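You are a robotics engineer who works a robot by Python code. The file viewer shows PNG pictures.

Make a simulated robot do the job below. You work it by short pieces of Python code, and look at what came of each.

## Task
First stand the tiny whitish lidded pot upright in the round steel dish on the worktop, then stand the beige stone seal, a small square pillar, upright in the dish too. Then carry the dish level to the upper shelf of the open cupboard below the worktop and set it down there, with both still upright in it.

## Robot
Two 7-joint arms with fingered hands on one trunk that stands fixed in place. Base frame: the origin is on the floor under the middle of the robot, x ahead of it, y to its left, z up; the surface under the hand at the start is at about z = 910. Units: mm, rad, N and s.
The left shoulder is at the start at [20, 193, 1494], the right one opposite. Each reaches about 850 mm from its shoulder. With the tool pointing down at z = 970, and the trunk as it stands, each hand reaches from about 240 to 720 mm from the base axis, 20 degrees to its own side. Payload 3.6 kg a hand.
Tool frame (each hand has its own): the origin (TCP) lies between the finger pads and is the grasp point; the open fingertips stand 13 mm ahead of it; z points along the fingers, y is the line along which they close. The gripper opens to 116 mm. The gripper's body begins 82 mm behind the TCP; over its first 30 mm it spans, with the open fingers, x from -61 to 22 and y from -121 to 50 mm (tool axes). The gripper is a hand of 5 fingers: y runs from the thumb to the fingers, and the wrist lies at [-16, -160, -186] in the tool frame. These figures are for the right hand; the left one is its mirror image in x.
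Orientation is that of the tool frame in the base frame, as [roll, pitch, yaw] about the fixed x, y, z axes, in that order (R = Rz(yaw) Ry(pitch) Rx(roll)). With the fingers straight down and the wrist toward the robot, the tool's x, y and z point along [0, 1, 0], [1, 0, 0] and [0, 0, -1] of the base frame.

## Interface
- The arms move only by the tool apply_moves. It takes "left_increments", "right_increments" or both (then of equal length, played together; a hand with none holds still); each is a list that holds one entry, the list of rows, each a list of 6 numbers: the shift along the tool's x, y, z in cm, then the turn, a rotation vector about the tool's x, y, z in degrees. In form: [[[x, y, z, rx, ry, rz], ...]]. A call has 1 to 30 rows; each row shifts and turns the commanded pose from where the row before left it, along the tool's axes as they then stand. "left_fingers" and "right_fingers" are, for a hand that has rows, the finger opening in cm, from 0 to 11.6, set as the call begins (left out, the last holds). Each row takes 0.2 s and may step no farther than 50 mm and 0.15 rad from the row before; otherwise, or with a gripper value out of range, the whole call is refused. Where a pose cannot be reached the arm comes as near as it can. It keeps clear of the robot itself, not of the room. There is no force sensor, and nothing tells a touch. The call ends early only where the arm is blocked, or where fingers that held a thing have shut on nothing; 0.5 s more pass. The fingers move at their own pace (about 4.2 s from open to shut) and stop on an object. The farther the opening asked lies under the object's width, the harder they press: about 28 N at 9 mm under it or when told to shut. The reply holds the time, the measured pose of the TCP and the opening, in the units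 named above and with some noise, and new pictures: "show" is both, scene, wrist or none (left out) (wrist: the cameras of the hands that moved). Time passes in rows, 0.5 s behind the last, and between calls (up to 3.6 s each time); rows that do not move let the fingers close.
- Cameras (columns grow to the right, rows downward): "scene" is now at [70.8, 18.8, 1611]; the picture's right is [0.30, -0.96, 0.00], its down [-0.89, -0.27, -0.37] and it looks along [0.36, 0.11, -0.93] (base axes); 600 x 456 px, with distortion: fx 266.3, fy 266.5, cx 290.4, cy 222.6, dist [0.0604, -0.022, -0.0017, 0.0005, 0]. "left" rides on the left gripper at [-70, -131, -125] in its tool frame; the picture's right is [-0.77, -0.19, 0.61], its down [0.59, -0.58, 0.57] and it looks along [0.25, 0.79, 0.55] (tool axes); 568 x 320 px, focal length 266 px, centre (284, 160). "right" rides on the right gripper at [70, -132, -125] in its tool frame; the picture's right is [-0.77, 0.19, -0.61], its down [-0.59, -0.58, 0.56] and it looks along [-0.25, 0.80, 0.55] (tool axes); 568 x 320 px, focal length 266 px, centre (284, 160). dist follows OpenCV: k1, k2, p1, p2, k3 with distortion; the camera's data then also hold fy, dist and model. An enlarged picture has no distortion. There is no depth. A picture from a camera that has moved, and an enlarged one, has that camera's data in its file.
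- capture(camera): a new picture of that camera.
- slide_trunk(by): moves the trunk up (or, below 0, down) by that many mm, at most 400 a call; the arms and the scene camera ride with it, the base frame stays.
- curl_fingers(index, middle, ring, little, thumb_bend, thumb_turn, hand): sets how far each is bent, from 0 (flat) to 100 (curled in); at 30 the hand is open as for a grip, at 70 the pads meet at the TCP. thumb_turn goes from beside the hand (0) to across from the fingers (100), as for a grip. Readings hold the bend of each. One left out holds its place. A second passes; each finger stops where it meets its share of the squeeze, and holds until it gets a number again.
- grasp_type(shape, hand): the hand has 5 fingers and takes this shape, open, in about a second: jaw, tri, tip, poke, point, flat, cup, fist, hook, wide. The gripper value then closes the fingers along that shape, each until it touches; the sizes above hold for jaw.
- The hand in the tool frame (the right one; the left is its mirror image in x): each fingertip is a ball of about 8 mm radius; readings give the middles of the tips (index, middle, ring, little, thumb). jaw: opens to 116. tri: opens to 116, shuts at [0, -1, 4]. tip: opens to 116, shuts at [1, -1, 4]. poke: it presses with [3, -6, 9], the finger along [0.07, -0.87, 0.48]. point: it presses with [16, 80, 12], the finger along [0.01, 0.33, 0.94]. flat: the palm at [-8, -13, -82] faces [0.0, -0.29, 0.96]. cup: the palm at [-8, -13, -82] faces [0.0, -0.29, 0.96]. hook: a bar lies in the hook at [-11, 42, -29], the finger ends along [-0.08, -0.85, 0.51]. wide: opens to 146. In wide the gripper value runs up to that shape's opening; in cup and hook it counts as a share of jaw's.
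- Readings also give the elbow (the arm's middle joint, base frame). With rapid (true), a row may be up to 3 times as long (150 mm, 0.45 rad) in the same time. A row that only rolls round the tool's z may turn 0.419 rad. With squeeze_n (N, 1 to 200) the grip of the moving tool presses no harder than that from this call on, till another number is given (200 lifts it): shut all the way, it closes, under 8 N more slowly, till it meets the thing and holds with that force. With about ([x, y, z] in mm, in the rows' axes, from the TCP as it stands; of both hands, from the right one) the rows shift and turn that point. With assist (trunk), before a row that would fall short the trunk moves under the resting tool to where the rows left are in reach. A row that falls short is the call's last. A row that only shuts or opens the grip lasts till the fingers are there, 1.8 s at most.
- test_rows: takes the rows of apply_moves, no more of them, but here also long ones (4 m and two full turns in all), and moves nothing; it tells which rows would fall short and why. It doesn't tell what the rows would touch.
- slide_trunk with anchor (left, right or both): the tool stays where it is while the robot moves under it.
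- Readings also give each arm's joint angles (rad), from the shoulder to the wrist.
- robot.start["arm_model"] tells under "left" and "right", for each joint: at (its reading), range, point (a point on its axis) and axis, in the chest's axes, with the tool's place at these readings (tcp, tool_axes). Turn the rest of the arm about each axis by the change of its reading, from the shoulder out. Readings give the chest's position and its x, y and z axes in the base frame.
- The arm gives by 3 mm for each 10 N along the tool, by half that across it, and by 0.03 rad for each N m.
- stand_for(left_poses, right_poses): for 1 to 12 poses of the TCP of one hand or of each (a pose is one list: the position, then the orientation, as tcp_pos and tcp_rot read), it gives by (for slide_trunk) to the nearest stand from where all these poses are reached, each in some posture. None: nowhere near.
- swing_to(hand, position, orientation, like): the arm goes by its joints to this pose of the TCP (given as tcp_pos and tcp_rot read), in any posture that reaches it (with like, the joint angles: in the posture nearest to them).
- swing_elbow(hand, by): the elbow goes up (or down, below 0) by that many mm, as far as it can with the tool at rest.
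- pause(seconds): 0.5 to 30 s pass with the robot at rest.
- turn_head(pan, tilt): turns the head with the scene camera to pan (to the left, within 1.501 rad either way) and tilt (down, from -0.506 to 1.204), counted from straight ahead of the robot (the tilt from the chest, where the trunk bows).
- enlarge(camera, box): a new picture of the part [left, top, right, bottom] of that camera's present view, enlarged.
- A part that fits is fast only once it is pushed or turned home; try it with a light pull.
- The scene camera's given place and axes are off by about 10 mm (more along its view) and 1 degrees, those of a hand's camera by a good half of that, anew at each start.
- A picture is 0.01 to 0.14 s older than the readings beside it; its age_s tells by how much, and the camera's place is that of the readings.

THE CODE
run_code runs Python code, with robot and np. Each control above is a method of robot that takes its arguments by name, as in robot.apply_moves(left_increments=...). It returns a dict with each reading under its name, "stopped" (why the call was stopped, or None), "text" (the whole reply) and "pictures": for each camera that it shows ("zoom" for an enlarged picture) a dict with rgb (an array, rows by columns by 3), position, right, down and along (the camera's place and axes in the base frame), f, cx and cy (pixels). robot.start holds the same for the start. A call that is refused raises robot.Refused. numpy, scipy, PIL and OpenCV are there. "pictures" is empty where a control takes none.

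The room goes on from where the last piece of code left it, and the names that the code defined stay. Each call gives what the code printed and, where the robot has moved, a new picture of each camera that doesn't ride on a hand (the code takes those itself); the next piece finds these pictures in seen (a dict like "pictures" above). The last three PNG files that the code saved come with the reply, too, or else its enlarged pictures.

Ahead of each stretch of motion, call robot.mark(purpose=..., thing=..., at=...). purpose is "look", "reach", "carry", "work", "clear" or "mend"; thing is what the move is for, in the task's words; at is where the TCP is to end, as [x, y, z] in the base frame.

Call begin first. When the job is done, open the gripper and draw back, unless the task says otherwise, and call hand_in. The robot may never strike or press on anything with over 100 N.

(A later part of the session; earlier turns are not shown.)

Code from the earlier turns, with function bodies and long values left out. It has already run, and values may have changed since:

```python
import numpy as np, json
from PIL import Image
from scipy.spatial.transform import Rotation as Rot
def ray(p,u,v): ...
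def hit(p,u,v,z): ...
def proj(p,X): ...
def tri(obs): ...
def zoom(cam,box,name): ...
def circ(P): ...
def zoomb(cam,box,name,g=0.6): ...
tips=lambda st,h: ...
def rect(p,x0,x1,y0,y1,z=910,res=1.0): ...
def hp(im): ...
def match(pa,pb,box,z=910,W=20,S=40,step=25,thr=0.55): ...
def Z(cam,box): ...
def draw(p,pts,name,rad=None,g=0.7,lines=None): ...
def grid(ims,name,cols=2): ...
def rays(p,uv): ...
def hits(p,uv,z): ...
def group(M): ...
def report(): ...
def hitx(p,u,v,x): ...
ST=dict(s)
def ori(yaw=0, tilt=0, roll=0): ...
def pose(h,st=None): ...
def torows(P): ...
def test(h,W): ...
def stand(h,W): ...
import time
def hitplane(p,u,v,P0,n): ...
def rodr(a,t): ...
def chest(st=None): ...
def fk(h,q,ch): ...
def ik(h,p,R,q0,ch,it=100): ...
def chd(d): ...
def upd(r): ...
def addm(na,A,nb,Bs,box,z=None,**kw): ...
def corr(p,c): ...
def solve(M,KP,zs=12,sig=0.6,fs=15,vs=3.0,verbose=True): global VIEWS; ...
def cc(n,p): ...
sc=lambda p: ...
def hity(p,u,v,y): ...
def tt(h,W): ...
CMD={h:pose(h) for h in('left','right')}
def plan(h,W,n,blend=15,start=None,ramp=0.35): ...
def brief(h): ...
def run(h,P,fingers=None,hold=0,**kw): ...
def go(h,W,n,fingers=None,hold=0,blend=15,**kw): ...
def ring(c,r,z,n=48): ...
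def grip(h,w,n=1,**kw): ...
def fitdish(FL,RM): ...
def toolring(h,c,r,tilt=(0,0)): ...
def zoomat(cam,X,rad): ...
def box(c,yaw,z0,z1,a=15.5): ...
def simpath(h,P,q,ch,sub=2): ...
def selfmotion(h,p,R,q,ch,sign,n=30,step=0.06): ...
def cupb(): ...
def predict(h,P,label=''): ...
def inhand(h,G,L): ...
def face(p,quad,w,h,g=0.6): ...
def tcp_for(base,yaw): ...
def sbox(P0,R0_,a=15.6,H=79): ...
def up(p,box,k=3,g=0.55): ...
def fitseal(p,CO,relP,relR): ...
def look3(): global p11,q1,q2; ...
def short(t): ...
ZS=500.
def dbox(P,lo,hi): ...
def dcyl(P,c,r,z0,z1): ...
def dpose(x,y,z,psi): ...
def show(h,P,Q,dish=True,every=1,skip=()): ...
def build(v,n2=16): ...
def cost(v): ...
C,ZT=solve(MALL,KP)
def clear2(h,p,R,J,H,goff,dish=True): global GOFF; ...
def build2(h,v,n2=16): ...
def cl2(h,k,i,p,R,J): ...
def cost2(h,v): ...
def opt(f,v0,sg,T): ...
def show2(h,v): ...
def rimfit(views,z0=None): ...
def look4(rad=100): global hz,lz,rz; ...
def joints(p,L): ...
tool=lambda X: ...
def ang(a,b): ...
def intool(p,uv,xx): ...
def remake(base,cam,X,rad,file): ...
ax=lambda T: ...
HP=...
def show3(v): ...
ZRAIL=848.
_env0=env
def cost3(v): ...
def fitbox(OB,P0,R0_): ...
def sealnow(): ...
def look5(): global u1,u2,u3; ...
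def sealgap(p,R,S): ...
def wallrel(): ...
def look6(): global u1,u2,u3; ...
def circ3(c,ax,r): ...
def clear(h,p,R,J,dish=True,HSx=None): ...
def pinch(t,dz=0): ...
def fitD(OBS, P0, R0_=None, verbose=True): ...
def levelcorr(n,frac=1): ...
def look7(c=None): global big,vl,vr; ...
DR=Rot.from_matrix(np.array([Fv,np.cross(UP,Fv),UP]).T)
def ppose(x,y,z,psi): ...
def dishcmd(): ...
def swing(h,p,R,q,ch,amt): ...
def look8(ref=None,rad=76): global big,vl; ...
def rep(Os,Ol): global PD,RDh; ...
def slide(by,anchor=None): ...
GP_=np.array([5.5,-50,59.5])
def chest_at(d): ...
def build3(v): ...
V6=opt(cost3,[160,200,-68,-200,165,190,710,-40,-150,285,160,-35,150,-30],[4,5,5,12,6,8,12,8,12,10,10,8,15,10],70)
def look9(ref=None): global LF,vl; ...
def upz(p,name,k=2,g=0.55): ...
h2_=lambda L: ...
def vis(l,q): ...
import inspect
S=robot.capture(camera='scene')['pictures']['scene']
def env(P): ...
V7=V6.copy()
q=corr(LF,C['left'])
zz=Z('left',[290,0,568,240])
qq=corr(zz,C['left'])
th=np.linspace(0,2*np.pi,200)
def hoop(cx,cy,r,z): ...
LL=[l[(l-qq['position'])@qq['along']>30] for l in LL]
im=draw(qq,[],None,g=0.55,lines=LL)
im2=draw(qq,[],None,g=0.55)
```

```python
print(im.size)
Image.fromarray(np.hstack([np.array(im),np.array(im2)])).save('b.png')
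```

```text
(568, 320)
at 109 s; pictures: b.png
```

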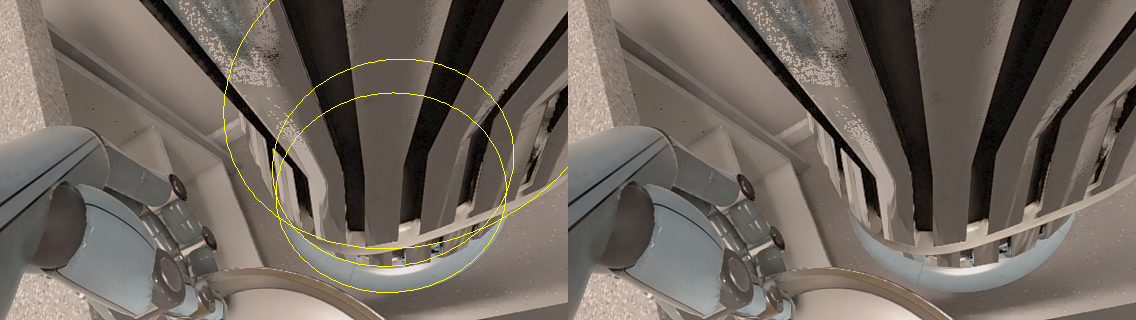

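```python
def build4(v):
    h='left';d1,xa,ya,za,pa,d2,xv,yv,zv,pv,xw,yw,pw,ye,pe=v
    q=np.array(ST['left_joint angles']);x0,y0,z0,p0=dishcmd()
    P3=[CMD['left']];Q3=[]
    for k in range(1,4):
        pp=ppose(x0,y0,z0+d1*k/3,p0);q,e,J=ik(h,*pp,q,chest_at(d1*k/3));P3.append(pp);Q3.append((q,e,J))
    Pa=plan(h,[ppose(xa,ya,za,pa)],4,start=P3[-1],ramp=.05);Qa=simpath(h,Pa,q,chest_at(d1))
    q=Qa[-1][0];P4=[Pa[-1]];Q4=[]
    for k in range(1,5):
        pp=ppose(xa,ya,za+d2*k/4,pa);q,e,J=ik(h,*pp,q,chest_at(d1+d2*k/4));P4.append(pp);Q4.append((q,e,J))
    P5=plan(h,[ppose(xv,yv,zv,pv),ppose(xw,yw,ZS+16,pw),ppose(445,ye,ZS+13,pe)],10,start=P4[-1],ramp=.05)+[ppose(445,ye,ZS-3,pe)];Q5=simpath(h,P5,q,chest_at(d1+d2))
    return [([],[]),(P3,Q3),(Pa,Qa),(P4,Q4),(P5,Q5)]
def cl4(k,i,p,R,J):
    cl=cl2('left',k,i,p,R,J)
    for n in cl:
        if 'skirt' in n: cl[n]+=16
    return cl
def cost4(v):
    c=0;X=[]
    for k,(P,Q) in enumerate(build4(v)):
        for i,((p,R),(q,e,J)) in enumerate(zip(P[1:],Q)):
            a=np.array(list(cl4(k,i,p,R,J).values()));c+=(np.maximum(36-a,0)**3).sum()/12+e**2*10+1e4*max(0.45-q[3],0)**2+3e5*max(q[3]-2.42,0)**2+1e5*max(-1.0-q[0],0)**2+1e5*max(-1.88-q[5],0)**2+1e5*max(-1.3-q[6],0)**2
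            X.append(np.r_[p,R.as_euler('xyz')[2]*150])
    return c+np.linalg.norm(np.diff(X,axis=0),axis=1).sum()+max(ZS+16-v[8],0)**2*20
def show4(v):
    for k,(P,Q) in enumerate(build4(v)):
        for i,((p,R),(q,e,J)) in enumerate(zip(P[1:],Q)):
            b=sorted([(x,n) for n,x in cl2('left',k,i,p,R,J).items()])[:4]
            print(k,np.round(p+R.apply(GP_)),'el',np.round(J[3]),np.round(q,2),round(e),[(n,round(x)) for x,n in b])
print([ (j['range']) for j in robot.start['arm_model']['left']['joints']] if 'joints' in robot.start['arm_model']['left'] else robot.start['arm_model']['left'].keys())
v0=[-160,178,212,740,-68,-190,220,205,530,-68,280,190,-70,140,-85]
t0=time.time();print(cost4(v0),time.time()-t0)
V8=opt(cost4,v0,[20,8,5,20,6,20,15,10,10,6,15,12,6,15,6],45)
show4(V8)
```

```text
dict_keys(['at', 'range', 'point', 'axis', 'slides', 'tcp', 'tool_axes'])
19604.48057048559 0.02776932716369629
4451.247273970247 [-224.  172.  213.  718.  -53. -119.  204.  216.  569.  -53.  215.  205.  -54.   97.  -98.] [2.1 1.  1.  1.8 0.5 2.4 3.9 3.1 5.7 1.1 3.6 2.4 1.4 5.2 1.7]
1 [153. 204. 857.] el [-109.  275. 1082.] [-0.48  0.33 -0.44  2.4   0.26 -1.6  -0.92] 0 [('hand-skirt', 33), ('hand-top', 47), ('dish-door', 49), ('dish-top', 51)]
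1 [153. 204. 783.] el [-109.  276. 1010.] [-0.48  0.34 -0.44  2.41  0.25 -1.59 -0.92] 0 [('hand-skirt', 20), ('dish-skirt', 36), ('dish-door', 41), ('hand-top', 49)]
1 [153. 204. 708.] el [-109.  276.  939.] [-0.48  0.34 -0.44  2.42  0.24 -1.58 -0.92] 0 [('hand-skirt', 1), ('dish-skirt', 21), ('elbow-door', 28), ('upper-door', 40)]
2 [157. 207. 711.] el [-105.  268.  934.] [-0.47  0.3  -0.4   2.41  0.24 -1.6  -0.87] 0 [('hand-skirt', 18), ('dish-skirt', 26), ('elbow-door', 30), ('dish-door', 38)]
2 [162. 210. 713.] el [-99. 258. 929.] [-0.45  0.26 -0.36  2.41  0.22 -1.62 -0.81] 0 [('hand-skirt', 21), ('dish-skirt', 32), ('elbow-door', 34), ('dish-door', 35)]
2 [168. 212. 716.] el [-91. 248. 924.] [-0.43  0.23 -0.32  2.4   0.21 -1.64 -0.76] 0 [('hand-skirt', 23), ('dish-door', 32), ('hand-top', 34), ('dish-skirt', 37)]
2 [172. 213. 718.] el [-84. 239. 919.] [-0.41  0.19 -0.29  2.39  0.19 -1.66 -0.71] 0 [('hand-top', 24), ('hand-skirt', 26), ('dish-door', 31), ('dish-skirt', 41)]
3 [172. 213. 689.] el [-84. 239. 890.] [-0.41  0.19 -0.29  2.4   0.18 -1.65 -0.71] 0 [('hand-skirt', 26), ('hand-top', 30), ('dish-door', 31), ('elbow-door', 34)]
3 [172. 213. 659.] el [-85. 239. 862.] [-0.41  0.19 -0.29  2.41  0.18 -1.65 -0.71] 0 [('hand-skirt', 26), ('dish-door', 31), ('elbow-door', 31), ('hand-top', 35)]
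3 [172. 213. 629.] el [-85. 240. 834.] [-0.41  0.19 -0.29  2.41  0.18 -1.64 -0.71] 0 [('hand-skirt', 17), ('dish-door', 31), ('elbow-door', 31), ('dish-skirt', 35)]
3 [172. 213. 599.] el [-85. 240. 806.] [-0.42  0.2  -0.29  2.42  0.17 -1.64 -0.71] 0 [('hand-skirt', 4), ('dish-door', 31), ('elbow-door', 31), ('fore-skirt', 32)]
4 [192. 214. 579.] el [-69. 240. 799.] [-0.36  0.19 -0.27  2.32  0.19 -1.59 -0.72] 0 [('hand-skirt', 10), ('dish-door', 27), ('wrist-top', 28), ('elbow-door', 29)]
4 [208. 211. 547.] el [-56. 238. 793.] [-0.32  0.18 -0.28  2.19  0.19 -1.5  -0.74] 0 [('hand-skirt', 13), ('fore-skirt', 23), ('dish-door', 29), ('elbow-door', 30)]
4 [225. 202. 518.] el [-39. 235. 788.] [-0.27  0.17 -0.3   2.06  0.18 -1.42 -0.77] 0 [('fore-skirt', 16), ('hand-skirt', 16), ('elbow-skirt', 22), ('upper-skirt', 31)]
4 [257. 189. 515.] el [ -8. 235. 780.] [-0.17  0.17 -0.33  1.98  0.21 -1.45 -0.82] 0 [('elbow-skirt', 15), ('fore-skirt', 20), ('upper-skirt', 27), ('elbow-door', 29)]
4 [290. 175. 515.] el [ 25. 234. 776.] [-0.07  0.17 -0.36  1.91  0.24 -1.47 -0.87] 0 [('elbow-skirt', 12), ('upper-skirt', 24), ('fore-skirt', 25), ('elbow-door', 27)]
4 [322. 160. 515.] el [ 58. 231. 774.] [ 0.03  0.16 -0.39  1.82  0.28 -1.48 -0.93] 0 [('elbow-skirt', 13), ('wrist-rail', 23), ('upper-skirt', 25), ('elbow-door', 28)]
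4 [355. 144. 514.] el [ 90. 225. 775.] [ 0.13  0.15 -0.41  1.72  0.32 -1.49 -1.  ] 0 [('elbow-skirt', 18), ('wrist-rail', 21), ('fore-rail', 26), ('elbow-door', 30)]
4 [388. 128. 514.] el [123. 218. 780.] [ 0.23  0.14 -0.43  1.61  0.36 -1.48 -1.07] 0 [('wrist-rail', 21), ('fore-rail', 26), ('elbow-skirt', 27), ('elbow-door', 34)]
4 [421. 110. 513.] el [155. 209. 788.] [ 0.34  0.12 -0.45  1.49  0.41 -1.47 -1.15] 0 [('wrist-rail', 22), ('fore-rail', 23), ('elbow-skirt', 40), ('upper-skirt', 41)]
4 [445.  97. 513.] el [178. 200. 796.] [ 0.42  0.1  -0.46  1.39  0.44 -1.45 -1.22] 0 [('fore-rail', 19), ('wrist-rail', 22), ('fore-top', 37), ('upper-skirt', 42)]
4 [445.  97. 497.] el [178. 198. 796.] [ 0.42  0.1  -0.46  1.33  0.44 -1.4  -1.24] 0 [('fore-rail', 29), ('wrist-rail', 38), ('upper-skirt', 41), ('fore-top', 42)]
at 109 s; pictures: none, as the robot has not moved
```

```python
def simright(steps):
    q=np.array(ST['right_joint angles']);p,R=pose('right');d=0
    for by,anch in steps:
        for k in range(4):
            d+=by/4
            if not anch: p=p+[0,0,by/4]
            q,e,J=ik('right',p,R,q,chest_at(d))
            b=sorted([(x,n) for n,x in clear('right',p,R,J,False).items()])[:3]
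            print(round(d),np.round(p),'el',np.round(J[3]),'wr',np.round(J[5]),np.round(q,2),round(e),[(n,round(x)) for x,n in b])
    print()
print(robot.start['arm_model']['right']['range'])
simright([(-165,True),(-180,True)]);simright([(-165,False),(-180,True)]);simright([(-165,True),(-180,False)])
```

```text
[[-1.15192, 2.96706], [-0.40143, 2.56563], [-2.56563, 2.56563], [0.03491, 2.51327], [-2.86234, 2.86234], [-2.00713, 2.00713], [-3.00197, 3.00197]]
-41 [ 612.   34. 1222.] el [ 313. -206. 1244.] wr [ 457.  -15. 1408.] [ 0.99  0.25 -0.48  1.64  0.3  -1.59  0.69] 0 [('elbow-wall', 109), ('upper-wall', 121), ('fore-wall', 129)]
-82 [ 612.   34. 1222.] el [ 327. -200. 1227.] wr [ 457.  -15. 1408.] [ 1.08  0.25 -0.44  1.64  0.34 -1.67  0.68] 0 [('elbow-wall', 115), ('upper-wall', 127), ('fore-wall', 135)]
-124 [ 612.   34. 1222.] el [ 342. -193. 1211.] wr [ 457.  -15. 1408.] [ 1.17  0.26 -0.39  1.63  0.37 -1.74  0.67] 0 [('elbow-wall', 122), ('upper-wall', 134), ('fore-wall', 142)]
-165 [ 612.   34. 1222.] el [ 355. -186. 1198.] wr [ 457.  -15. 1408.] [ 1.28  0.26 -0.35  1.6   0.41 -1.81  0.66] 0 [('elbow-wall', 129), ('upper-wall', 139), ('fore-wall', 149)]
-210 [ 612.   34. 1222.] el [ 366. -178. 1186.] wr [ 457.  -15. 1408.] [ 1.39  0.27 -0.31  1.55  0.44 -1.86  0.65] 0 [('elbow-wall', 137), ('upper-wall', 143), ('fore-wall', 157)]
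-255 [ 612.   34. 1222.] el [ 374. -169. 1177.] wr [ 457.  -15. 1408.] [ 1.52  0.28 -0.27  1.48  0.47 -1.91  0.63] 0 [('elbow-wall', 146), ('upper-wall', 147), ('fore-wall', 166)]
-300 [ 612.   34. 1222.] el [ 379. -161. 1170.] wr [ 457.  -15. 1408.] [ 1.65  0.29 -0.24  1.39  0.49 -1.94  0.6 ] 0 [('upper-wall', 151), ('elbow-wall', 154), ('fore-wall', 174)]
-345 [ 612.   34. 1222.] el [ 379. -152. 1165.] wr [ 457.  -15. 1408.] [ 1.79  0.3  -0.22  1.27  0.51 -1.96  0.57] 0 [('upper-wall', 155), ('elbow-wall', 163), ('upper-top', 170)]

-41 [ 612.   34. 1181.] el [ 299. -210. 1223.] wr [ 457.  -15. 1366.] [ 0.92  0.25 -0.52  1.63  0.26 -1.51  0.7 ] 0 [('elbow-wall', 105), ('upper-wall', 117), ('fore-wall', 125)]
-82 [ 612.   34. 1140.] el [ 301. -211. 1180.] wr [ 457.  -15. 1325.] [ 0.92  0.25 -0.52  1.64  0.25 -1.51  0.7 ] 0 [('elbow-wall', 104), ('upper-wall', 116), ('fore-wall', 124)]
-124 [ 612.   34. 1099.] el [ 303. -211. 1137.] wr [ 457.  -15. 1284.] [ 0.92  0.25 -0.51  1.65  0.25 -1.52  0.71] 0 [('elbow-wall', 104), ('upper-wall', 116), ('fore-wall', 124)]
-165 [ 612.   34. 1057.] el [ 306. -212. 1094.] wr [ 457.  -15. 1243.] [ 0.93  0.25 -0.51  1.67  0.25 -1.53  0.71] 0 [('elbow-wall', 103), ('elbow-top', 111), ('upper-wall', 115)]
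-210 [ 612.   34. 1057.] el [ 324. -206. 1070.] wr [ 457.  -15. 1243.] [ 1.02  0.26 -0.47  1.7   0.29 -1.64  0.7 ] 0 [('elbow-top', 87), ('upper-top', 99), ('fore-top', 107)]
-255 [ 612.   34. 1057.] el [ 343. -199. 1050.] wr [ 457.  -15. 1243.] [ 1.12  0.26 -0.42  1.71  0.33 -1.73  0.69] 0 [('elbow-top', 67), ('upper-top', 79), ('fore-top', 87)]
-300 [ 612.   34. 1057.] el [ 361. -191. 1034.] wr [ 457.  -15. 1243.] [ 1.23  0.26 -0.37  1.7   0.37 -1.82  0.68] 0 [('elbow-top', 51), ('upper-top', 63), ('fore-top', 71)]
-345 [ 612.   34. 1057.] el [ 377. -182. 1020.] wr [ 457.  -15. 1243.] [ 1.35  0.27 -0.32  1.67  0.41 -1.89  0.67] 0 [('elbow-top', 37), ('upper-top', 49), ('fore-top', 57)]

-41 [ 612.   34. 1222.] el [ 313. -206. 1244.] wr [ 457.  -15. 1408.] [ 0.99  0.25 -0.48  1.64  0.3  -1.59  0.69] 0 [('elbow-wall', 109), ('upper-wall', 121), ('fore-wall', 129)]
-82 [ 612.   34. 1222.] el [ 327. -200. 1227.] wr [ 457.  -15. 1408.] [ 1.08  0.25 -0.44  1.64  0.34 -1.67  0.68] 0 [('elbow-wall', 115), ('upper-wall', 127), ('fore-wall', 135)]
-124 [ 612.   34. 1222.] el [ 342. -193. 1211.] wr [ 457.  -15. 1408.] [ 1.17  0.26 -0.39  1.63  0.37 -1.74  0.67] 0 [('elbow-wall', 122), ('upper-wall', 134), ('fore-wall', 142)]
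-165 [ 612.   34. 1222.] el [ 355. -186. 1198.] wr [ 457.  -15. 1408.] [ 1.28  0.26 -0.35  1.6   0.41 -1.81  0.66] 0 [('elbow-wall', 129), ('upper-wall', 139), ('fore-wall', 149)]
-210 [ 612.   34. 1177.] el [ 359. -186. 1151.] wr [ 457.  -15. 1363.] [ 1.28  0.26 -0.35  1.62  0.41 -1.82  0.67] 0 [('elbow-wall', 129), ('upper-wall', 139), ('fore-wall', 149)]
-255 [ 612.   34. 1132.] el [ 363. -186. 1104.] wr [ 457.  -15. 1318.] [ 1.29  0.27 -0.35  1.64  0.4  -1.84  0.67] 0 [('elbow-top', 121), ('elbow-wall', 129), ('upper-top', 133)]
-300 [ 612.   34. 1087.] el [ 368. -186. 1057.] wr [ 457.  -15. 1273.] [ 1.3   0.27 -0.34  1.66  0.4  -1.85  0.68] 0 [('elbow-top', 74), ('upper-top', 86), ('fore-top', 94)]
-345 [ 612.   34. 1042.] el [ 374. -186. 1009.] wr [ 457.  -15. 1228.] [ 1.32  0.27 -0.34  1.69  0.4  -1.87  0.68] 0 [('elbow-top', 26), ('upper-top', 38), ('fore-top', 46)]
at 109 s; pictures: none, as the robot has not moved
```

```python
robot.mark(purpose='carry',thing='round steel dish',at=[450,50,523])
c0=ST['chest position'][2];pl0=pose('left')[0].copy();LF0=LF
r=slide(-165,'right')
dz=ST['chest position'][2]-c0;print(dz,pose('left')[0]-pl0)
CMD['left']=(CMD['left'][0]+[0,0,round((pose('left')[0]-pl0)[2])],CMD['left'][1])
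brief('left');brief('right');look9()
```

```text
['t: 112.3', 'trunk travel left (down, up): [-457.0, 305.0]', 'chest position: [14.9, 1.5, 1264.8]', 'chest axes: [[0.9989, 0.0, -0.0475], [0.0, 1.0, -0.0004], [0.0475, 0.0004, 0.9989]]', 'head pan, tilt: [0.449, 0.899]']
-165.20000000000005 [  -0.4   -2.  -165.4]
left t 112.3 pos [162.1 128.9 789. ] err [ 0.4 -0.7  0.5] [-0.02  0.12  0.34] w 7.9 bend [72.0, 72.0, 73.0, 72.0, 63.0, 100.0] 
 tips [[-4.3, 1.7, 4.0], [10.0, 2.4, 5.6], [27.1, -1.9, -2.1], [42.8, 3.6, -16.2], [-0.6, -14.3, 4.1]] 
 q [-0.267, 0.684, -0.689, 2.428, 0.346, -1.463, -0.489] elbow [-38.2, 374.4, 1020.9] chest [14.9, 1.5, 1264.8] stopped None
right t 112.3 pos [ 610.3   34.3 1223.2] err [-1.1  1.   2.3] [ 0.02 -0.11  0.05] w 115.8 bend [30.0, 30.0, 95.0, 96.0, 30.0, 98.0] 
 tips [[10.1, 65.7, 4.4], [-10.1, 65.7, 4.3], [-26.0, -27.4, -51.6], [-36.8, -29.2, -60.5], [-0.3, -67.0, 3.9]] 
 q [1.279, 0.26, -0.346, 1.618, 0.405, -1.822, 0.661] elbow [356.5, -184.3, 1194.1] chest [14.9, 1.5, 1264.8] stopped None
if rigid: base [152.9 203.2 767.5] normal [0.002 0.    1.   ]
[('hand-skirt', 17), ('dish-skirt', 30), ('dish-door', 42), ('hand-top', 49), ('hand-body', 57), ('dish-body', 74)]
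at 112 s; pictures: scene, a.png, b.png
```

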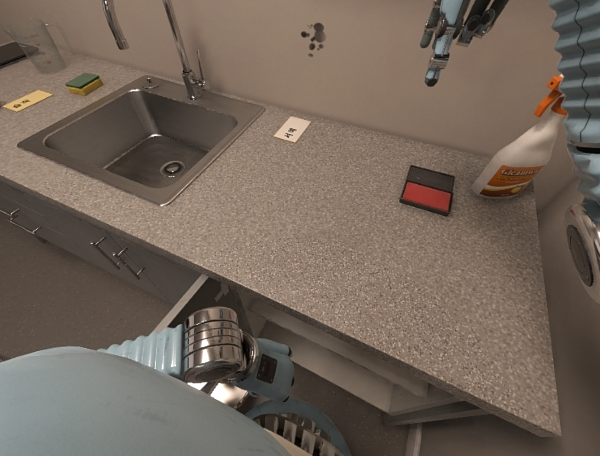

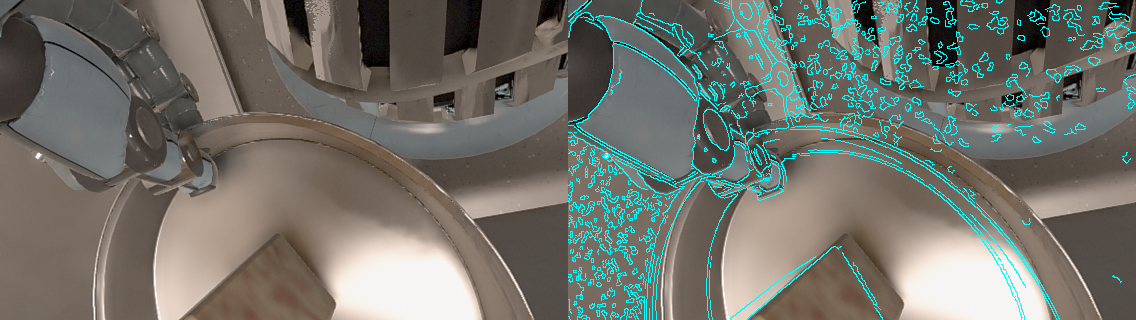

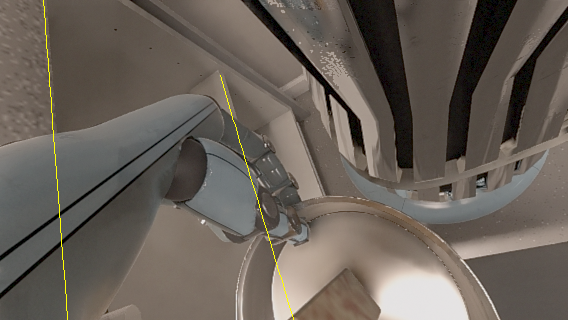

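```python
print(r['text'])
big=Z('left',[225,185,510,320]);im=(255*(big['rgb']/255.)**.55).astype(np.uint8)
Image.fromarray(im).resize((1136,640),Image.LANCZOS).save('a.png')
Image.fromarray(np.vstack([np.array(draw(corr(LF0,C['left']),[],None,g=.55)),np.array(draw(corr(LF,C['left']),[],None,g=.55))])).resize((1136,1280),Image.LANCZOS).save('b.png')
```

```text
t: 112.3
left_tcp_pos: [162.1, 128.9, 789.0]
left_tcp_rot: [-2.556, -0.073, 0.218]
left_grip_width: 7.9
left_shape: jaw
left_bend: [72.0, 72.0, 73.0, 72.0, 63.0, 100.0]
left_fingertips: [[-4.3, 1.7, 4.0], [10.0, 2.4, 5.6], [27.1, -1.9, -2.1], [42.8, 3.6, -16.2], [-0.6, -14.3, 4.1]]
left_joint angles: [-0.267, 0.684, -0.689, 2.428, 0.346, -1.463, -0.489]
left_elbow: [-38.2, 374.4, 1020.9]
right_tcp_pos: [610.3, 34.3, 1223.2]
right_tcp_rot: [-3.14, -0.058, 1.712]
right_grip_width: 115.8
right_shape: tri
right_bend: [30.0, 30.0, 95.0, 96.0, 30.0, 98.0]
right_fingertips: [[10.1, 65.7, 4.4], [-10.1, 65.7, 4.3], [-26.0, -27.4, -51.6], [-36.8, -29.2, -60.5], [-0.3, -67.0, 3.9]]
right_joint angles: [1.279, 0.26, -0.346, 1.618, 0.405, -1.822, 0.661]
right_elbow: [356.5, -184.3, 1194.1]
trunk travel left (down, up): [-457.0, 305.0]
chest position: [14.9, 1.5, 1264.8]
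chest axes: [[0.9989, 0.0, -0.0475], [0.0, 1.0, -0.0004], [0.0475, 0.0004, 0.9989]]
head pan, tilt: [0.449, 0.899]
at 112 s; pictures: a.png, b.png
```

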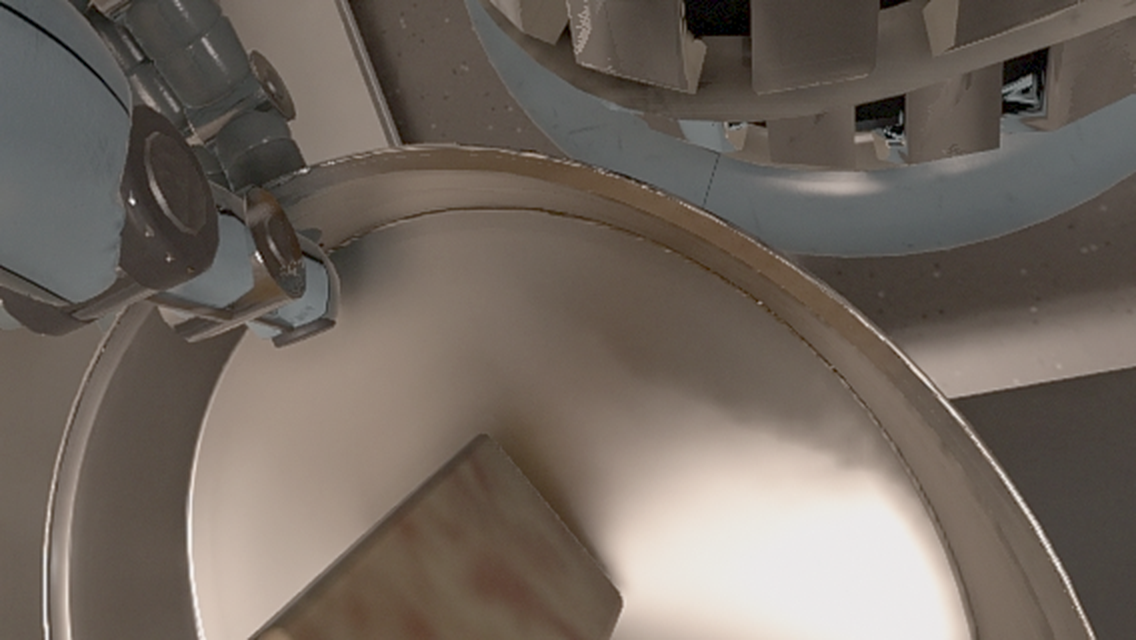

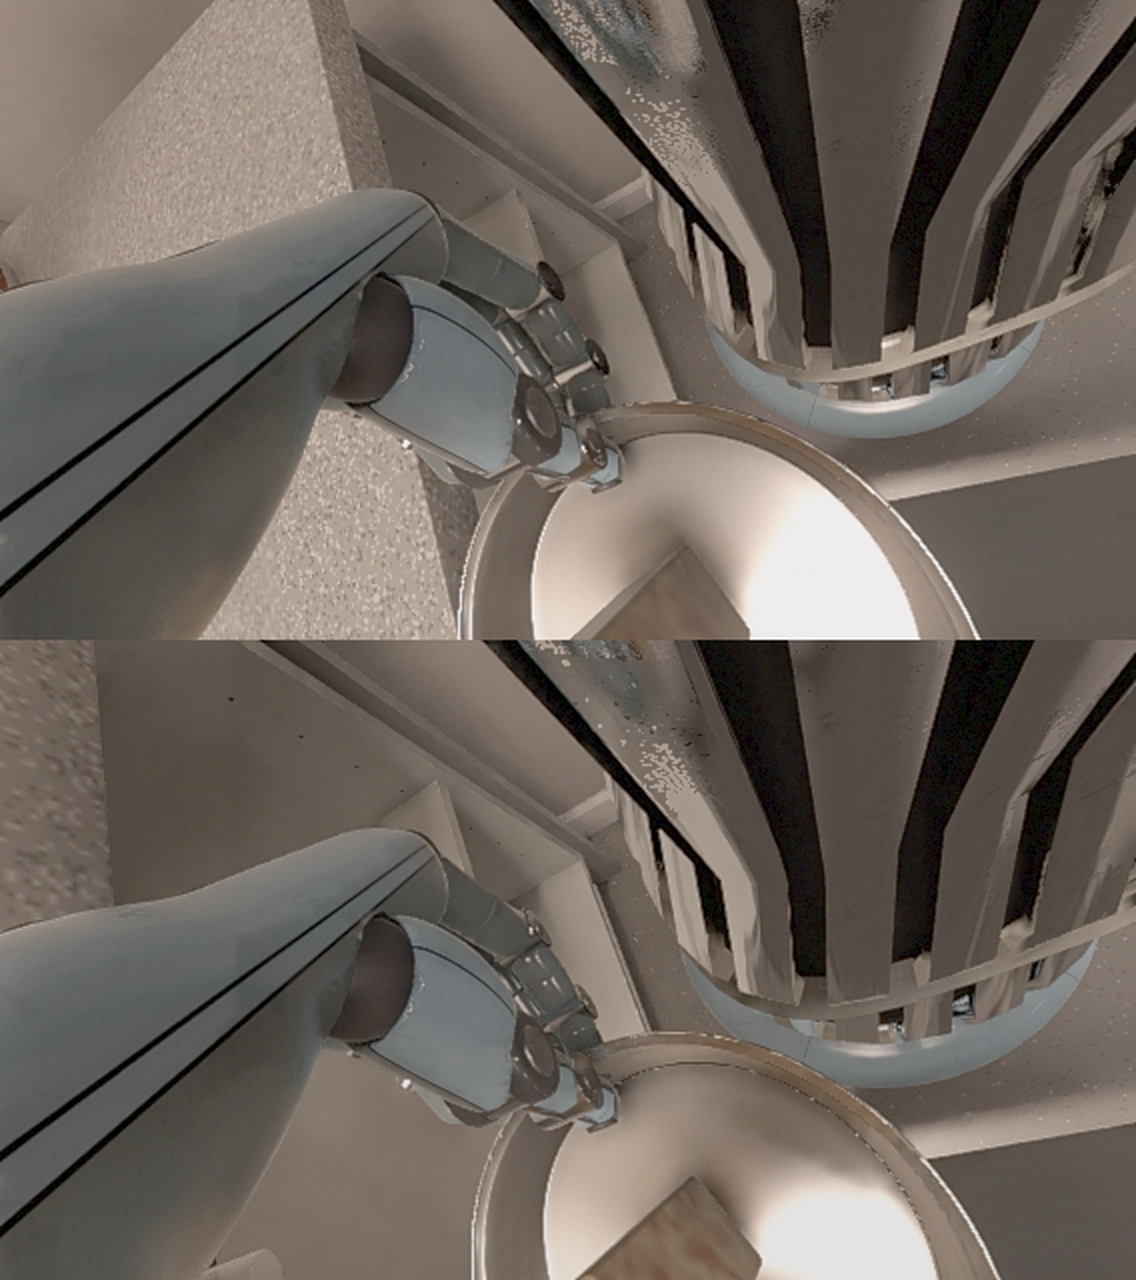

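```python
qb=corr(big,C['left'])
rim=np.array([(46,560),(61,440),(105,350),(300,172),(420,148),(560,161),(700,213),(800,269),(900,356),(999,476),(1059,580)])/2
flo=np.array([(200,630),(190,520),(205,415),(240,335),(335,245),(420,215),(520,209),(650,243),(760,302),(860,398),(930,510),(968,630)])/2
rep([],[(qb,'rim',rim),(qb,'floor',flo)])
q0=corr(LF0,C['left']);q1=corr(LF,C['left']);LF1=LF
print('shelf corner',tri([(q0,515/2,190/2),(q1,436/2,(782-640)/2)]))
print('floor corner',tri([(q0,617/2,243/2),(q1,582/2,(857-640)/2)]))
print('pin hole',tri([(q0,424/2,163/2),(q1,301/2,(737-640)/2)]))
print('slat corner',tri([(q0,835/2,371/2),(q1,827/2,(1005-640)/2)]),tri([(q0,882/2,362/2),(q1,889/2,(995-640)/2)]))
print('slat bend',tri([(q0,893/2,250/2),(q1,901/2,(872-640)/2)]))
print('base seam',tri([(q0,810/2,428/2),(q1,803/2,(1062-640)/2)]))
z1=Z('left',[150,20,330,120]);Image.fromarray((255*(z1['rgb']/255.)**.5).astype(np.uint8)).resize((1136,640),Image.LANCZOS).save('a.png')
z2=Z('scene',[160,260,420,456]);Image.fromarray((255*(z2['rgb']/255.)**.6).astype(np.uint8)).resize((1200,912),Image.LANCZOS).save('b.png')
```

```text
base [141.7 200.7 766.2] normal [0.038 0.03  0.999] tilt 2.8 toward 38 rms 0.38 sd [0.4 0.3 1.  0.7 0.6]
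   tips r,h [[74.1, 16.7], [75.1, 16.6], [80.5, 27.3], [98.0, 37.6], [61.0, 26.1]] in tool [ -6.1 -49.7  59.9] [ 0.117 -0.566 -0.816]
shelf corner (array([ 346.30078205, -253.46763293,  525.81210258]), [np.float64(0.46121654623261743), np.float64(0.4612165462326443)])
floor corner (array([ 325.63704353, -252.85168512,  191.46455073]), [np.float64(2.5328904218572), np.float64(2.532890421857195)])
pin hole (array([ 385.21518467, -259.59604607,  666.52883759]), [np.float64(0.3769623002891933), np.float64(0.37696230028922434)])
slat corner (array([ 76.90841875, 132.11640264, 655.04263227]), [np.float64(0.864038983323936), np.float64(0.8640389833239571)]) (array([ 14.12845957, 125.51968238, 212.15338948]), [np.float64(1.308019093987626), np.float64(1.3080190939876404)])
slat bend (array([-153.97192744, -118.4877528 , -316.74718707]), [np.float64(0.5588037418547207), np.float64(0.5588037418547173)])
base seam (array([ 88.83521653, 154.51993149, 867.57310427]), [np.float64(7.573956602368695), np.float64(7.573956602368699)])
at 112 s; pictures: a.png, b.png
```

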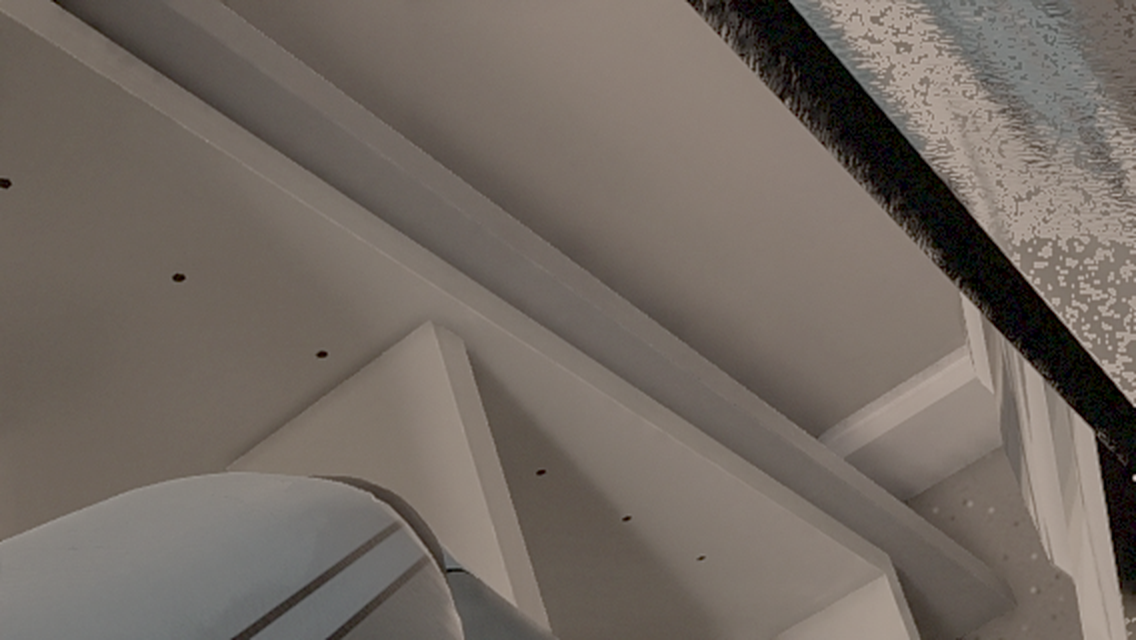

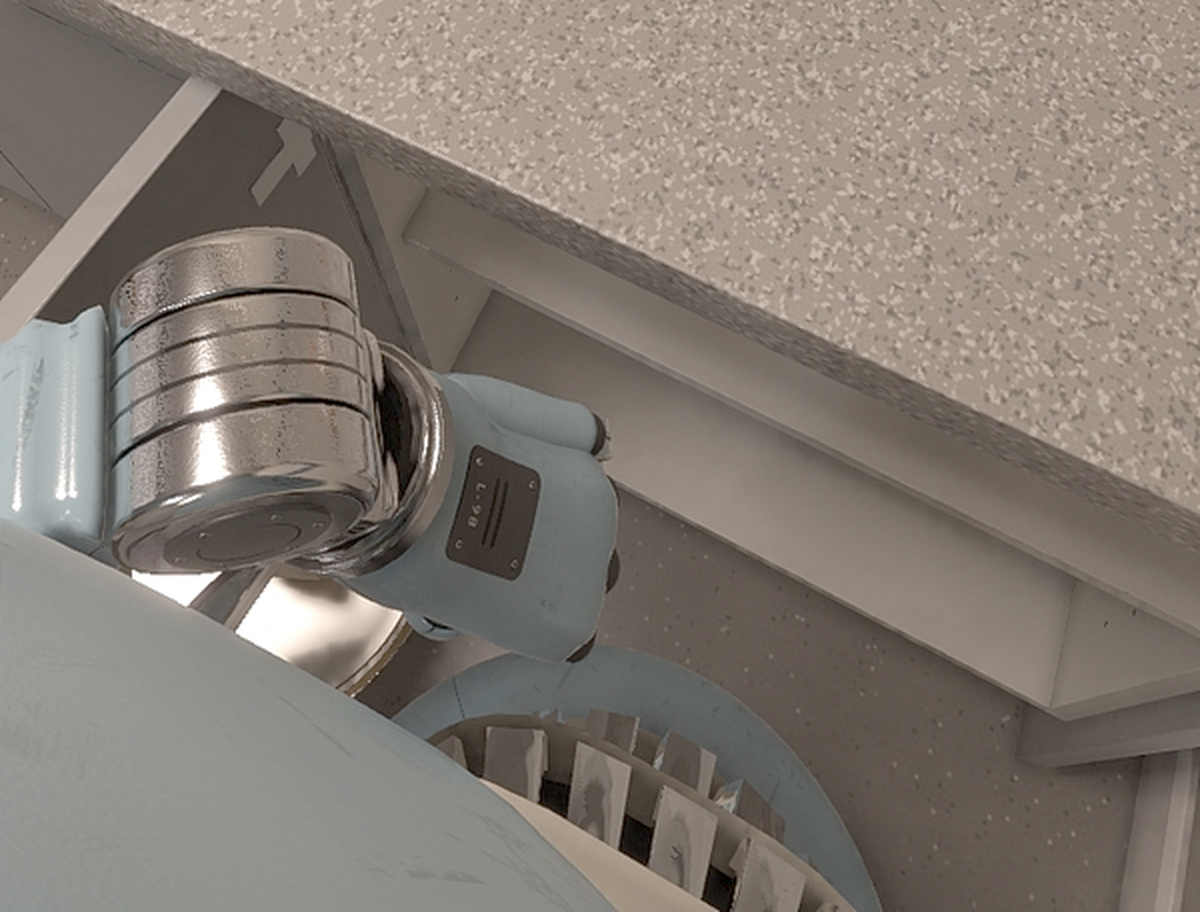

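```python
qs=sc(z2);ql=corr(z1,C['left']);SH1=(z1,z2)
print(qs['position'],ql['position'])
print('hole low',tri([(qs,1106/2,622/2),(ql,701/2,558/2)]))
print('hole 2',tri([(qs,1134/2,612/2),(ql,627/2,519/2)]))
print('floor corner',tri([(qs,1054/2,708/2),(ql,880/2,571/2)]))
for y in (-258,-263,-268): print(y,[np.round(hity(ql,u/2,v/2,y)) for u,v in [(430,321),(462,340),(5,183),(179,278),(322,354),(541,472),(627,519),(701,558),(880,571)]])
for z in (490,500,510,520): print(z,np.round(hit(qs,402/2,234/2,z)),np.round(hit(qs,1100/2,577/2,z)),np.round(hit(ql,430/2,321/2,z)))
# elbow locus
q=np.array(ST['left_joint angles']);p,R=CMD['left']
for a in np.arange(0,-1.4,-0.15):
    qq=swing('left',p,R,q,chest(),a);J=fk('left',qq,chest())[2];print(round(a,2),np.round(J[3]),np.round(qq,2))
```

```text
[ 111.15918959   31.39448206 1391.30868551] [ 74.29069599 148.22999131 963.54998348]
hole low (array([ 387.16427289, -260.27718729,  281.84086363]), [np.float64(2.301518520863772), np.float64(2.3015185208638744)])
hole 2 (array([ 386.49316957, -259.9634479 ,  345.99368086]), [np.float64(1.5680324733558457), np.float64(1.5680324733558846)])
floor corner (array([ 338.52663662, -263.34148967,  169.9699133 ]), [np.float64(1.4598389565278567), np.float64(1.4598389565279104)])
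-258 [array([ 347., -258.,  523.]), array([ 346., -258.,  506.]), array([ 383., -258.,  668.]), array([ 383., -258.,  604.]), array([ 383., -258.,  541.]), array([ 383., -258.,  414.]), array([ 383., -258.,  350.]), array([ 383., -258.,  287.]), array([ 333., -258.,  181.])]
-263 [array([ 350., -263.,  518.]), array([ 350., -263.,  500.]), array([ 387., -263.,  664.]), array([ 387., -263.,  600.]), array([ 387., -263.,  536.]), array([ 387., -263.,  407.]), array([ 387., -263.,  343.]), array([ 386., -263.,  279.]), array([ 337., -263.,  172.])]
-268 [array([ 353., -268.,  512.]), array([ 353., -268.,  494.]), array([ 390., -268.,  660.]), array([ 391., -268.,  595.]), array([ 390., -268.,  531.]), array([ 390., -268.,  401.]), array([ 391., -268.,  335.]), array([ 390., -268.,  271.]), array([ 340., -268.,  162.])]
490 [360. 311. 490.] [ 360. -196.  490.] [ 367. -288.  490.]
500 [358. 308. 500.] [ 357. -194.  500.] [ 361. -279.  500.]
510 [355. 305. 510.] [ 354. -191.  510.] [ 355. -270.  510.]
520 [352. 302. 520.] [ 351. -189.  520.] [ 348. -261.  520.]
0.0 [ -39.  375. 1019.] [-0.27  0.68 -0.69  2.43  0.35 -1.46 -0.49]
-0.15 [ -58.  356. 1012.] [-0.32  0.61 -0.63  2.42  0.33 -1.49 -0.59]
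-0.3 [ -75.  335. 1006.] [-0.37  0.54 -0.57  2.42  0.31 -1.52 -0.68]
-0.45 [ -90.  313. 1001.] [-0.42  0.46 -0.52  2.42  0.28 -1.55 -0.78]
-0.6 [-104.  288.  997.] [-0.46  0.37 -0.46  2.42  0.26 -1.58 -0.88]
-0.75 [-115.  262.  995.] [-0.5   0.28 -0.42  2.41  0.23 -1.6  -0.97]
-0.9 [-123.  235.  994.] [-0.54  0.2  -0.37  2.41  0.19 -1.62 -1.07]
-1.05 [-130.  207.  995.] [-0.57  0.11 -0.33  2.41  0.16 -1.64 -1.17]
-1.2 [-133.  179.  997.] [-0.6   0.02 -0.29  2.41  0.12 -1.65 -1.27]
-1.35 [-134.  151. 1000.] [-0.62 -0.08 -0.25  2.41  0.08 -1.66 -1.38]
at 112 s; pictures: none, as the robot has not moved
```

```python
ZS=519;XS=350
for z in (600,630,660,690,720,770):
    A=np.array([hit(q1,u/2,(v-640)/2,z) for u,v in [(740,1008),(800,1018),(900,1008),(1000,978),(1130,925)]])
    B=np.array([hit(qs,u/2,v/2,z) for u,v in [(440,730),(520,714),(600,732),(680,777),(770,835)]])
    print(z,circ(np.vstack([A,B])))
for z in (740,770,800):
    A=np.array([hit(q0,u/2,v/2,z) for u,v in [(790,381),(850,377),(950,350),(1050,316),(1130,281)]]);print(z,np.round(np.hypot(A[:,0]-5,A[:,1])))
print('door top inner',[np.round(hit(qs,u/2,v/2,862)) for u,v in [(221,88),(120,212),(30,322)]])
print(tt('left',[ppose(172,211,700,-60),ppose(178,210,570,-60)]))
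t=robot.test_rows(left_increments=[torows(plan('left',[ppose(172,211,700,-60),ppose(178,210,570,-60)],10))]);print(t.keys(),t['text'])
```

```text
600 (array([13.3, 15.1]), np.float64(143.0), array([ 6.4, -0.5, -9. , -8.6,  8.4,  5.6,  2.4, -3.2, -6.5,  3.6]))
630 (array([15.8, 17.3]), np.float64(138.8), array([ 6. ,  0.7, -6.7, -7.1,  6.5,  3.9,  1.4, -3.5, -6.1,  4.1]))
660 (array([18.1, 19.6]), np.float64(134.7), array([ 5.7,  1.7, -4.6, -5.7,  4.6,  2.1,  0.3, -3.7, -5.7,  4.5]))
690 (array([20.2, 21.9]), np.float64(130.9), array([ 5.6,  2.8, -2.7, -4.5,  2.7,  0.3, -0.7, -3.9, -5.2,  5. ]))
720 (array([21.9, 24.2]), np.float64(127.4), array([ 5.5,  3.7, -1. , -3.4,  0.9, -1.5, -1.7, -4. , -4.6,  5.6]))
770 (array([23.5, 27.9]), np.float64(122.6), array([ 5.7,  5. ,  1.3, -2. , -1.9, -4.5, -3.1, -4. , -3.6,  6.3]))
740 [164. 155. 146. 153. 164.]
770 [164. 156. 147. 151. 159.]
800 [164. 157. 148. 149. 155.]
door top inner [array([281., 308., 862.]), array([213., 312., 862.]), array([160., 315., 862.])]
every row is in reach
dict_keys(['stopped', 'text', 'every row is in reach', 'left fingertips at the last pose, as now bent (base frame)', 'pictures']) every row is in reach
left fingertips at the last pose, as now bent (base frame): [[200.0, 140.0, 587.0], [214.0, 147.0, 587.0], [229.0, 154.0, 596.0], [248.0, 149.0, 606.0], [198.0, 153.0, 596.0]]
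at 112 s; pictures: scene
```

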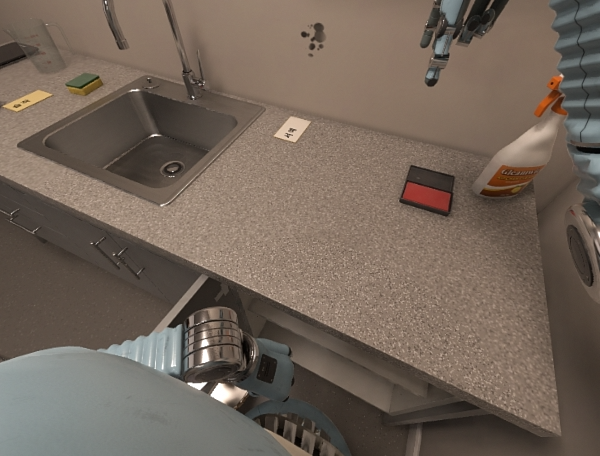

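```python
print(np.round(DR.apply([0,0,1]),3))
n_old=DR.apply([0,0,1]);n_new=np.array([0.117,-0.566,-0.816]);n_new=0.3*n_old+0.7*n_new;n_new/=np.linalg.norm(n_new)
DR_old,GP_old=DR,GP_.copy()
ax=np.cross(n_old,n_new);DR=Rot.from_rotvec(ax)*DR_old;GP_=np.array([-6.,-49.7,59.8]);DP=GP_.copy()
print(np.round(DR.apply([0,0,1]),3),dishcmd())
SKZ=660;ZRAIL=850
def env(P):
    d=_env0(P);d['rail']=dbox(P,[335,-300,ZRAIL],[885,320,873])
    rr=np.interp(P[:,2],[0,200,(200+SKZ)/2,SKZ,SKZ+80,SKZ+300,SKZ+301],[235,235,175,155,120,120,0])
    d['skirt']=np.hypot(P[:,0]-5,P[:,1])-rr
    d['body']=d['skirt']+100
    return d
def build5(v):
    h='left';sw,xa,ya,pa,xb,yb,zb,pb,d2,xw,yw,pw,ye,pe=v
    q=swing(h,*CMD[h],np.array(ST['left_joint angles']),chest(),sw);q,e,J=ik(h,*CMD[h],q,chest())
    P0=[CMD[h],CMD[h]];Q0=[(q,e,J)]
    Pa=plan(h,[ppose(xa,ya,700,pa),ppose(xb,yb,zb,pb)],7,ramp=.05);Qa=simpath(h,Pa,q,chest())
    q=Qa[-1][0];P4=[Pa[-1]];Q4=[]
    for k in range(1,5):
        q,e,J=ik(h,*Pa[-1],q,chest_at(d2*k/4));P4.append(Pa[-1]);Q4.append((q,e,J))
    P5=plan(h,[ppose(xw,yw,ZS+14,pw),ppose(438,ye,ZS+12,pe)],9,start=P4[-1],ramp=.05)+[ppose(438,ye,ZS-2,pe)];Q5=simpath(h,P5,q,chest_at(d2))
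    return [([],[]),(P0,Q0),(Pa,Qa),(P4,Q4),(P5,Q5)]
def cl5(v,k,i,p,R,J):
    global SKZ
    SKZ=660+(0 if k<3 else v[8]*(i+1)/4 if k==3 else v[8])*2/3
    cl=cl2('left',k,i,p,R,J);SKZ=660;return cl
def cost5(v):
    c=0;X=[]
    for k,(P,Q) in enumerate(build5(v)):
        for i,((p,R),(q,e,J)) in enumerate(zip(P[1:],Q)):
            a=np.array([x+(10 if 'skirt' in n else 0) for n,x in cl5(v,k,i,p,R,J).items()]);c+=(np.maximum(42-a,0)**3).sum()/12+e**2*10+1e4*max(0.45-q[3],0)**2+(k>1)*1e5*max(q[3]-2.36,0)**2+1e5*max(-1.0-q[0],0)**2+1e5*max(-1.8-q[5],0)**2+1e5*max(-1.2-q[6],0)**2
            X.append(np.r_[p,R.as_euler('xyz')[2]*250])
    return c+3*np.linalg.norm(np.diff(X,axis=0),axis=1).sum()+max(ZS+14-v[6],0)**2*20+abs(v[8])*3
def show5(v):
    for k,(P,Q) in enumerate(build5(v)):
        for i,((p,R),(q,e,J)) in enumerate(zip(P[1:],Q)):
            b=sorted([(x,n) for n,x in cl5(v,k,i,p,R,J).items()])[:4]
            print(k,np.round(p+R.apply(GP_)),'el',np.round(J[3]),'wr',np.round(J[5]),np.round(q,2),round(e),[(n,round(x)) for x,n in b])
v0=[-0.7,165,203,-70,180,200,560,-65,-190,250,180,-65,110,-65]
V9=opt(cost5,v0,[.1,8,5,6,10,6,15,6,20,15,12,6,20,8],45)
show5(V9);print(V9)
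```

```text
[ 0.075 -0.551 -0.831]
[ 0.104 -0.562 -0.821] [141.83761384 201.51005957 765.72276397 -74.98867846]
27806.006437143424 [  -1.  180.  196.  -81.  170.  210.  546.  -36. -212.  261.  100. -100.   72. -100.] [ 0.   4.1  2.9  3.2  2.6  1.4  6.6  1.8  6.8  4.9  2.7  1.2 11.8  1.6]
1 [142. 202. 766.] el [-107.  280.  996.] wr [ 153.  159. 1033.] [-0.48  0.34 -0.45  2.42  0.25 -1.58 -0.91] 0 [('hand-skirt', 33), ('dish-door', 45), ('dish-skirt', 49), ('hand-top', 49)]
2 [160. 199. 734.] el [-94. 280. 990.] wr [ 166.  153. 1001.] [-0.43  0.34 -0.47  2.29  0.24 -1.49 -0.95] 0 [('hand-skirt', 25), ('hand-top', 45), ('dish-door', 46), ('dish-skirt', 58)]
2 [178. 198. 694.] el [-80. 276. 983.] wr [179. 150. 961.] [-0.39  0.32 -0.48  2.12  0.23 -1.37 -0.98] 0 [('hand-skirt', 30), ('dish-door', 46), ('hand-top', 48), ('fore-skirt', 48)]
2 [176. 203. 663.] el [-80. 262. 979.] wr [184. 155. 929.] [-0.39  0.27 -0.43  2.    0.2  -1.27 -0.92] 0 [('hand-skirt', 27), ('dish-door', 41), ('hand-top', 42), ('dish-skirt', 44)]
2 [173. 207. 632.] el [-77. 246. 975.] wr [189. 161. 899.] [-0.38  0.22 -0.38  1.88  0.17 -1.17 -0.85] 0 [('hand-skirt', 26), ('dish-door', 37), ('hand-top', 41), ('dish-skirt', 42)]
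2 [171. 209. 602.] el [-70. 230. 970.] wr [194. 166. 868.] [-0.36  0.16 -0.32  1.74  0.13 -1.07 -0.77] 0 [('hand-skirt', 27), ('dish-door', 35), ('dish-skirt', 36), ('wrist-top', 39)]
2 [170. 210. 571.] el [-58. 215. 965.] wr [199. 171. 838.] [-0.33  0.1  -0.25  1.6   0.09 -0.97 -0.69] 0 [('hand-skirt', 30), ('dish-skirt', 33), ('dish-door', 34), ('fore-skirt', 34)]
2 [170. 210. 546.] el [-44. 203. 960.] wr [204. 175. 813.] [-0.29  0.05 -0.19  1.47  0.06 -0.88 -0.61] 0 [('fore-skirt', 29), ('dish-skirt', 31), ('dish-door', 34), ('hand-skirt', 35)]
3 [170. 210. 546.] el [-66. 204. 915.] wr [204. 175. 813.] [-0.36  0.06 -0.2   1.72  0.05 -1.06 -0.61] 0 [('elbow-skirt', 26), ('fore-skirt', 28), ('dish-skirt', 34), ('dish-door', 34)]
3 [170. 210. 546.] el [-79. 204. 868.] wr [204. 175. 813.] [-0.4   0.07 -0.21  1.95  0.04 -1.22 -0.61] 0 [('fore-skirt', 27), ('elbow-skirt', 31), ('dish-door', 34), ('hand-skirt', 35)]
3 [170. 210. 546.] el [-84. 204. 820.] wr [204. 175. 813.] [-0.42  0.07 -0.21  2.16  0.04 -1.39 -0.6 ] 0 [('fore-skirt', 27), ('elbow-skirt', 33), ('dish-door', 34), ('hand-skirt', 35)]
3 [170. 210. 546.] el [-81. 203. 769.] wr [204. 175. 813.] [-0.41  0.06 -0.21  2.35  0.03 -1.57 -0.59] 0 [('fore-skirt', 27), ('elbow-skirt', 31), ('upper-skirt', 34), ('dish-door', 34)]
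4 [181. 198. 544.] el [-72. 212. 765.] wr [208. 158. 811.] [-0.38  0.1  -0.29  2.33  0.05 -1.58 -0.67] 0 [('fore-skirt', 28), ('hand-skirt', 29), ('elbow-skirt', 36), ('upper-skirt', 40)]
4 [197. 181. 542.] el [-57. 222. 760.] wr [215. 137. 808.] [-0.33  0.13 -0.38  2.3   0.07 -1.6  -0.76] 0 [('hand-skirt', 24), ('fore-skirt', 27), ('elbow-skirt', 41), ('wrist-top', 43)]
4 [215. 161. 539.] el [-37. 229. 754.] wr [223. 114. 806.] [-0.26  0.16 -0.47  2.26  0.1  -1.62 -0.86] 0 [('hand-skirt', 24), ('fore-skirt', 26), ('elbow-door', 37), ('wrist-top', 40)]
4 [234. 138. 537.] el [-14. 233. 748.] wr [232.  90. 803.] [-0.18  0.18 -0.56  2.21  0.13 -1.64 -0.96] 0 [('fore-skirt', 26), ('hand-skirt', 27), ('elbow-door', 32), ('wrist-top', 37)]
4 [254. 112. 534.] el [ 13. 233. 743.] wr [242.  65. 800.] [-0.09  0.18 -0.63  2.15  0.18 -1.67 -1.06] 0 [('fore-skirt', 26), ('elbow-door', 30), ('wrist-top', 34), ('hand-skirt', 35)]
4 [299.  94. 533.] el [ 58. 220. 738.] wr [283.  49. 799.] [ 0.04  0.14 -0.61  2.03  0.24 -1.69 -1.11] 0 [('wrist-top', 26), ('wrist-rail', 26), ('fore-top', 31), ('fore-rail', 31)]
4 [349.  86. 532.] el [102. 206. 739.] wr [333.  41. 798.] [ 0.18  0.1  -0.55  1.89  0.29 -1.68 -1.14] 0 [('wrist-rail', 5), ('fore-rail', 10), ('wrist-top', 27), ('fore-top', 32)]
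4 [399.  79. 531.] el [146. 192. 748.] wr [383.  33. 798.] [ 0.32  0.06 -0.49  1.72  0.33 -1.66 -1.17] 0 [('wrist-rail', 5), ('fore-rail', 10), ('wrist-top', 27), ('fore-top', 32)]
4 [438.  72. 531.] el [180. 182. 759.] wr [422.  27. 797.] [ 0.43  0.04 -0.44  1.57  0.36 -1.62 -1.2 ] 0 [('wrist-rail', 6), ('fore-rail', 11), ('wrist-top', 28), ('fore-top', 33)]
4 [438.  72. 517.] el [178. 181. 758.] wr [422.  27. 783.] [ 0.42  0.04 -0.45  1.53  0.35 -1.58 -1.21] 0 [('wrist-rail', 20), ('fore-rail', 25), ('wrist-top', 42), ('fore-top', 47)]
[  -0.64620363  179.81712195  195.6369153   -80.88364404  170.3280727   209.5660517   546.31356665  -36.32164753 -212.34733934  260.92488253
  100.18970242  -99.95596771   72.46696324 -100.13023015]
at 112 s; pictures: none, as the robot has not moved
```

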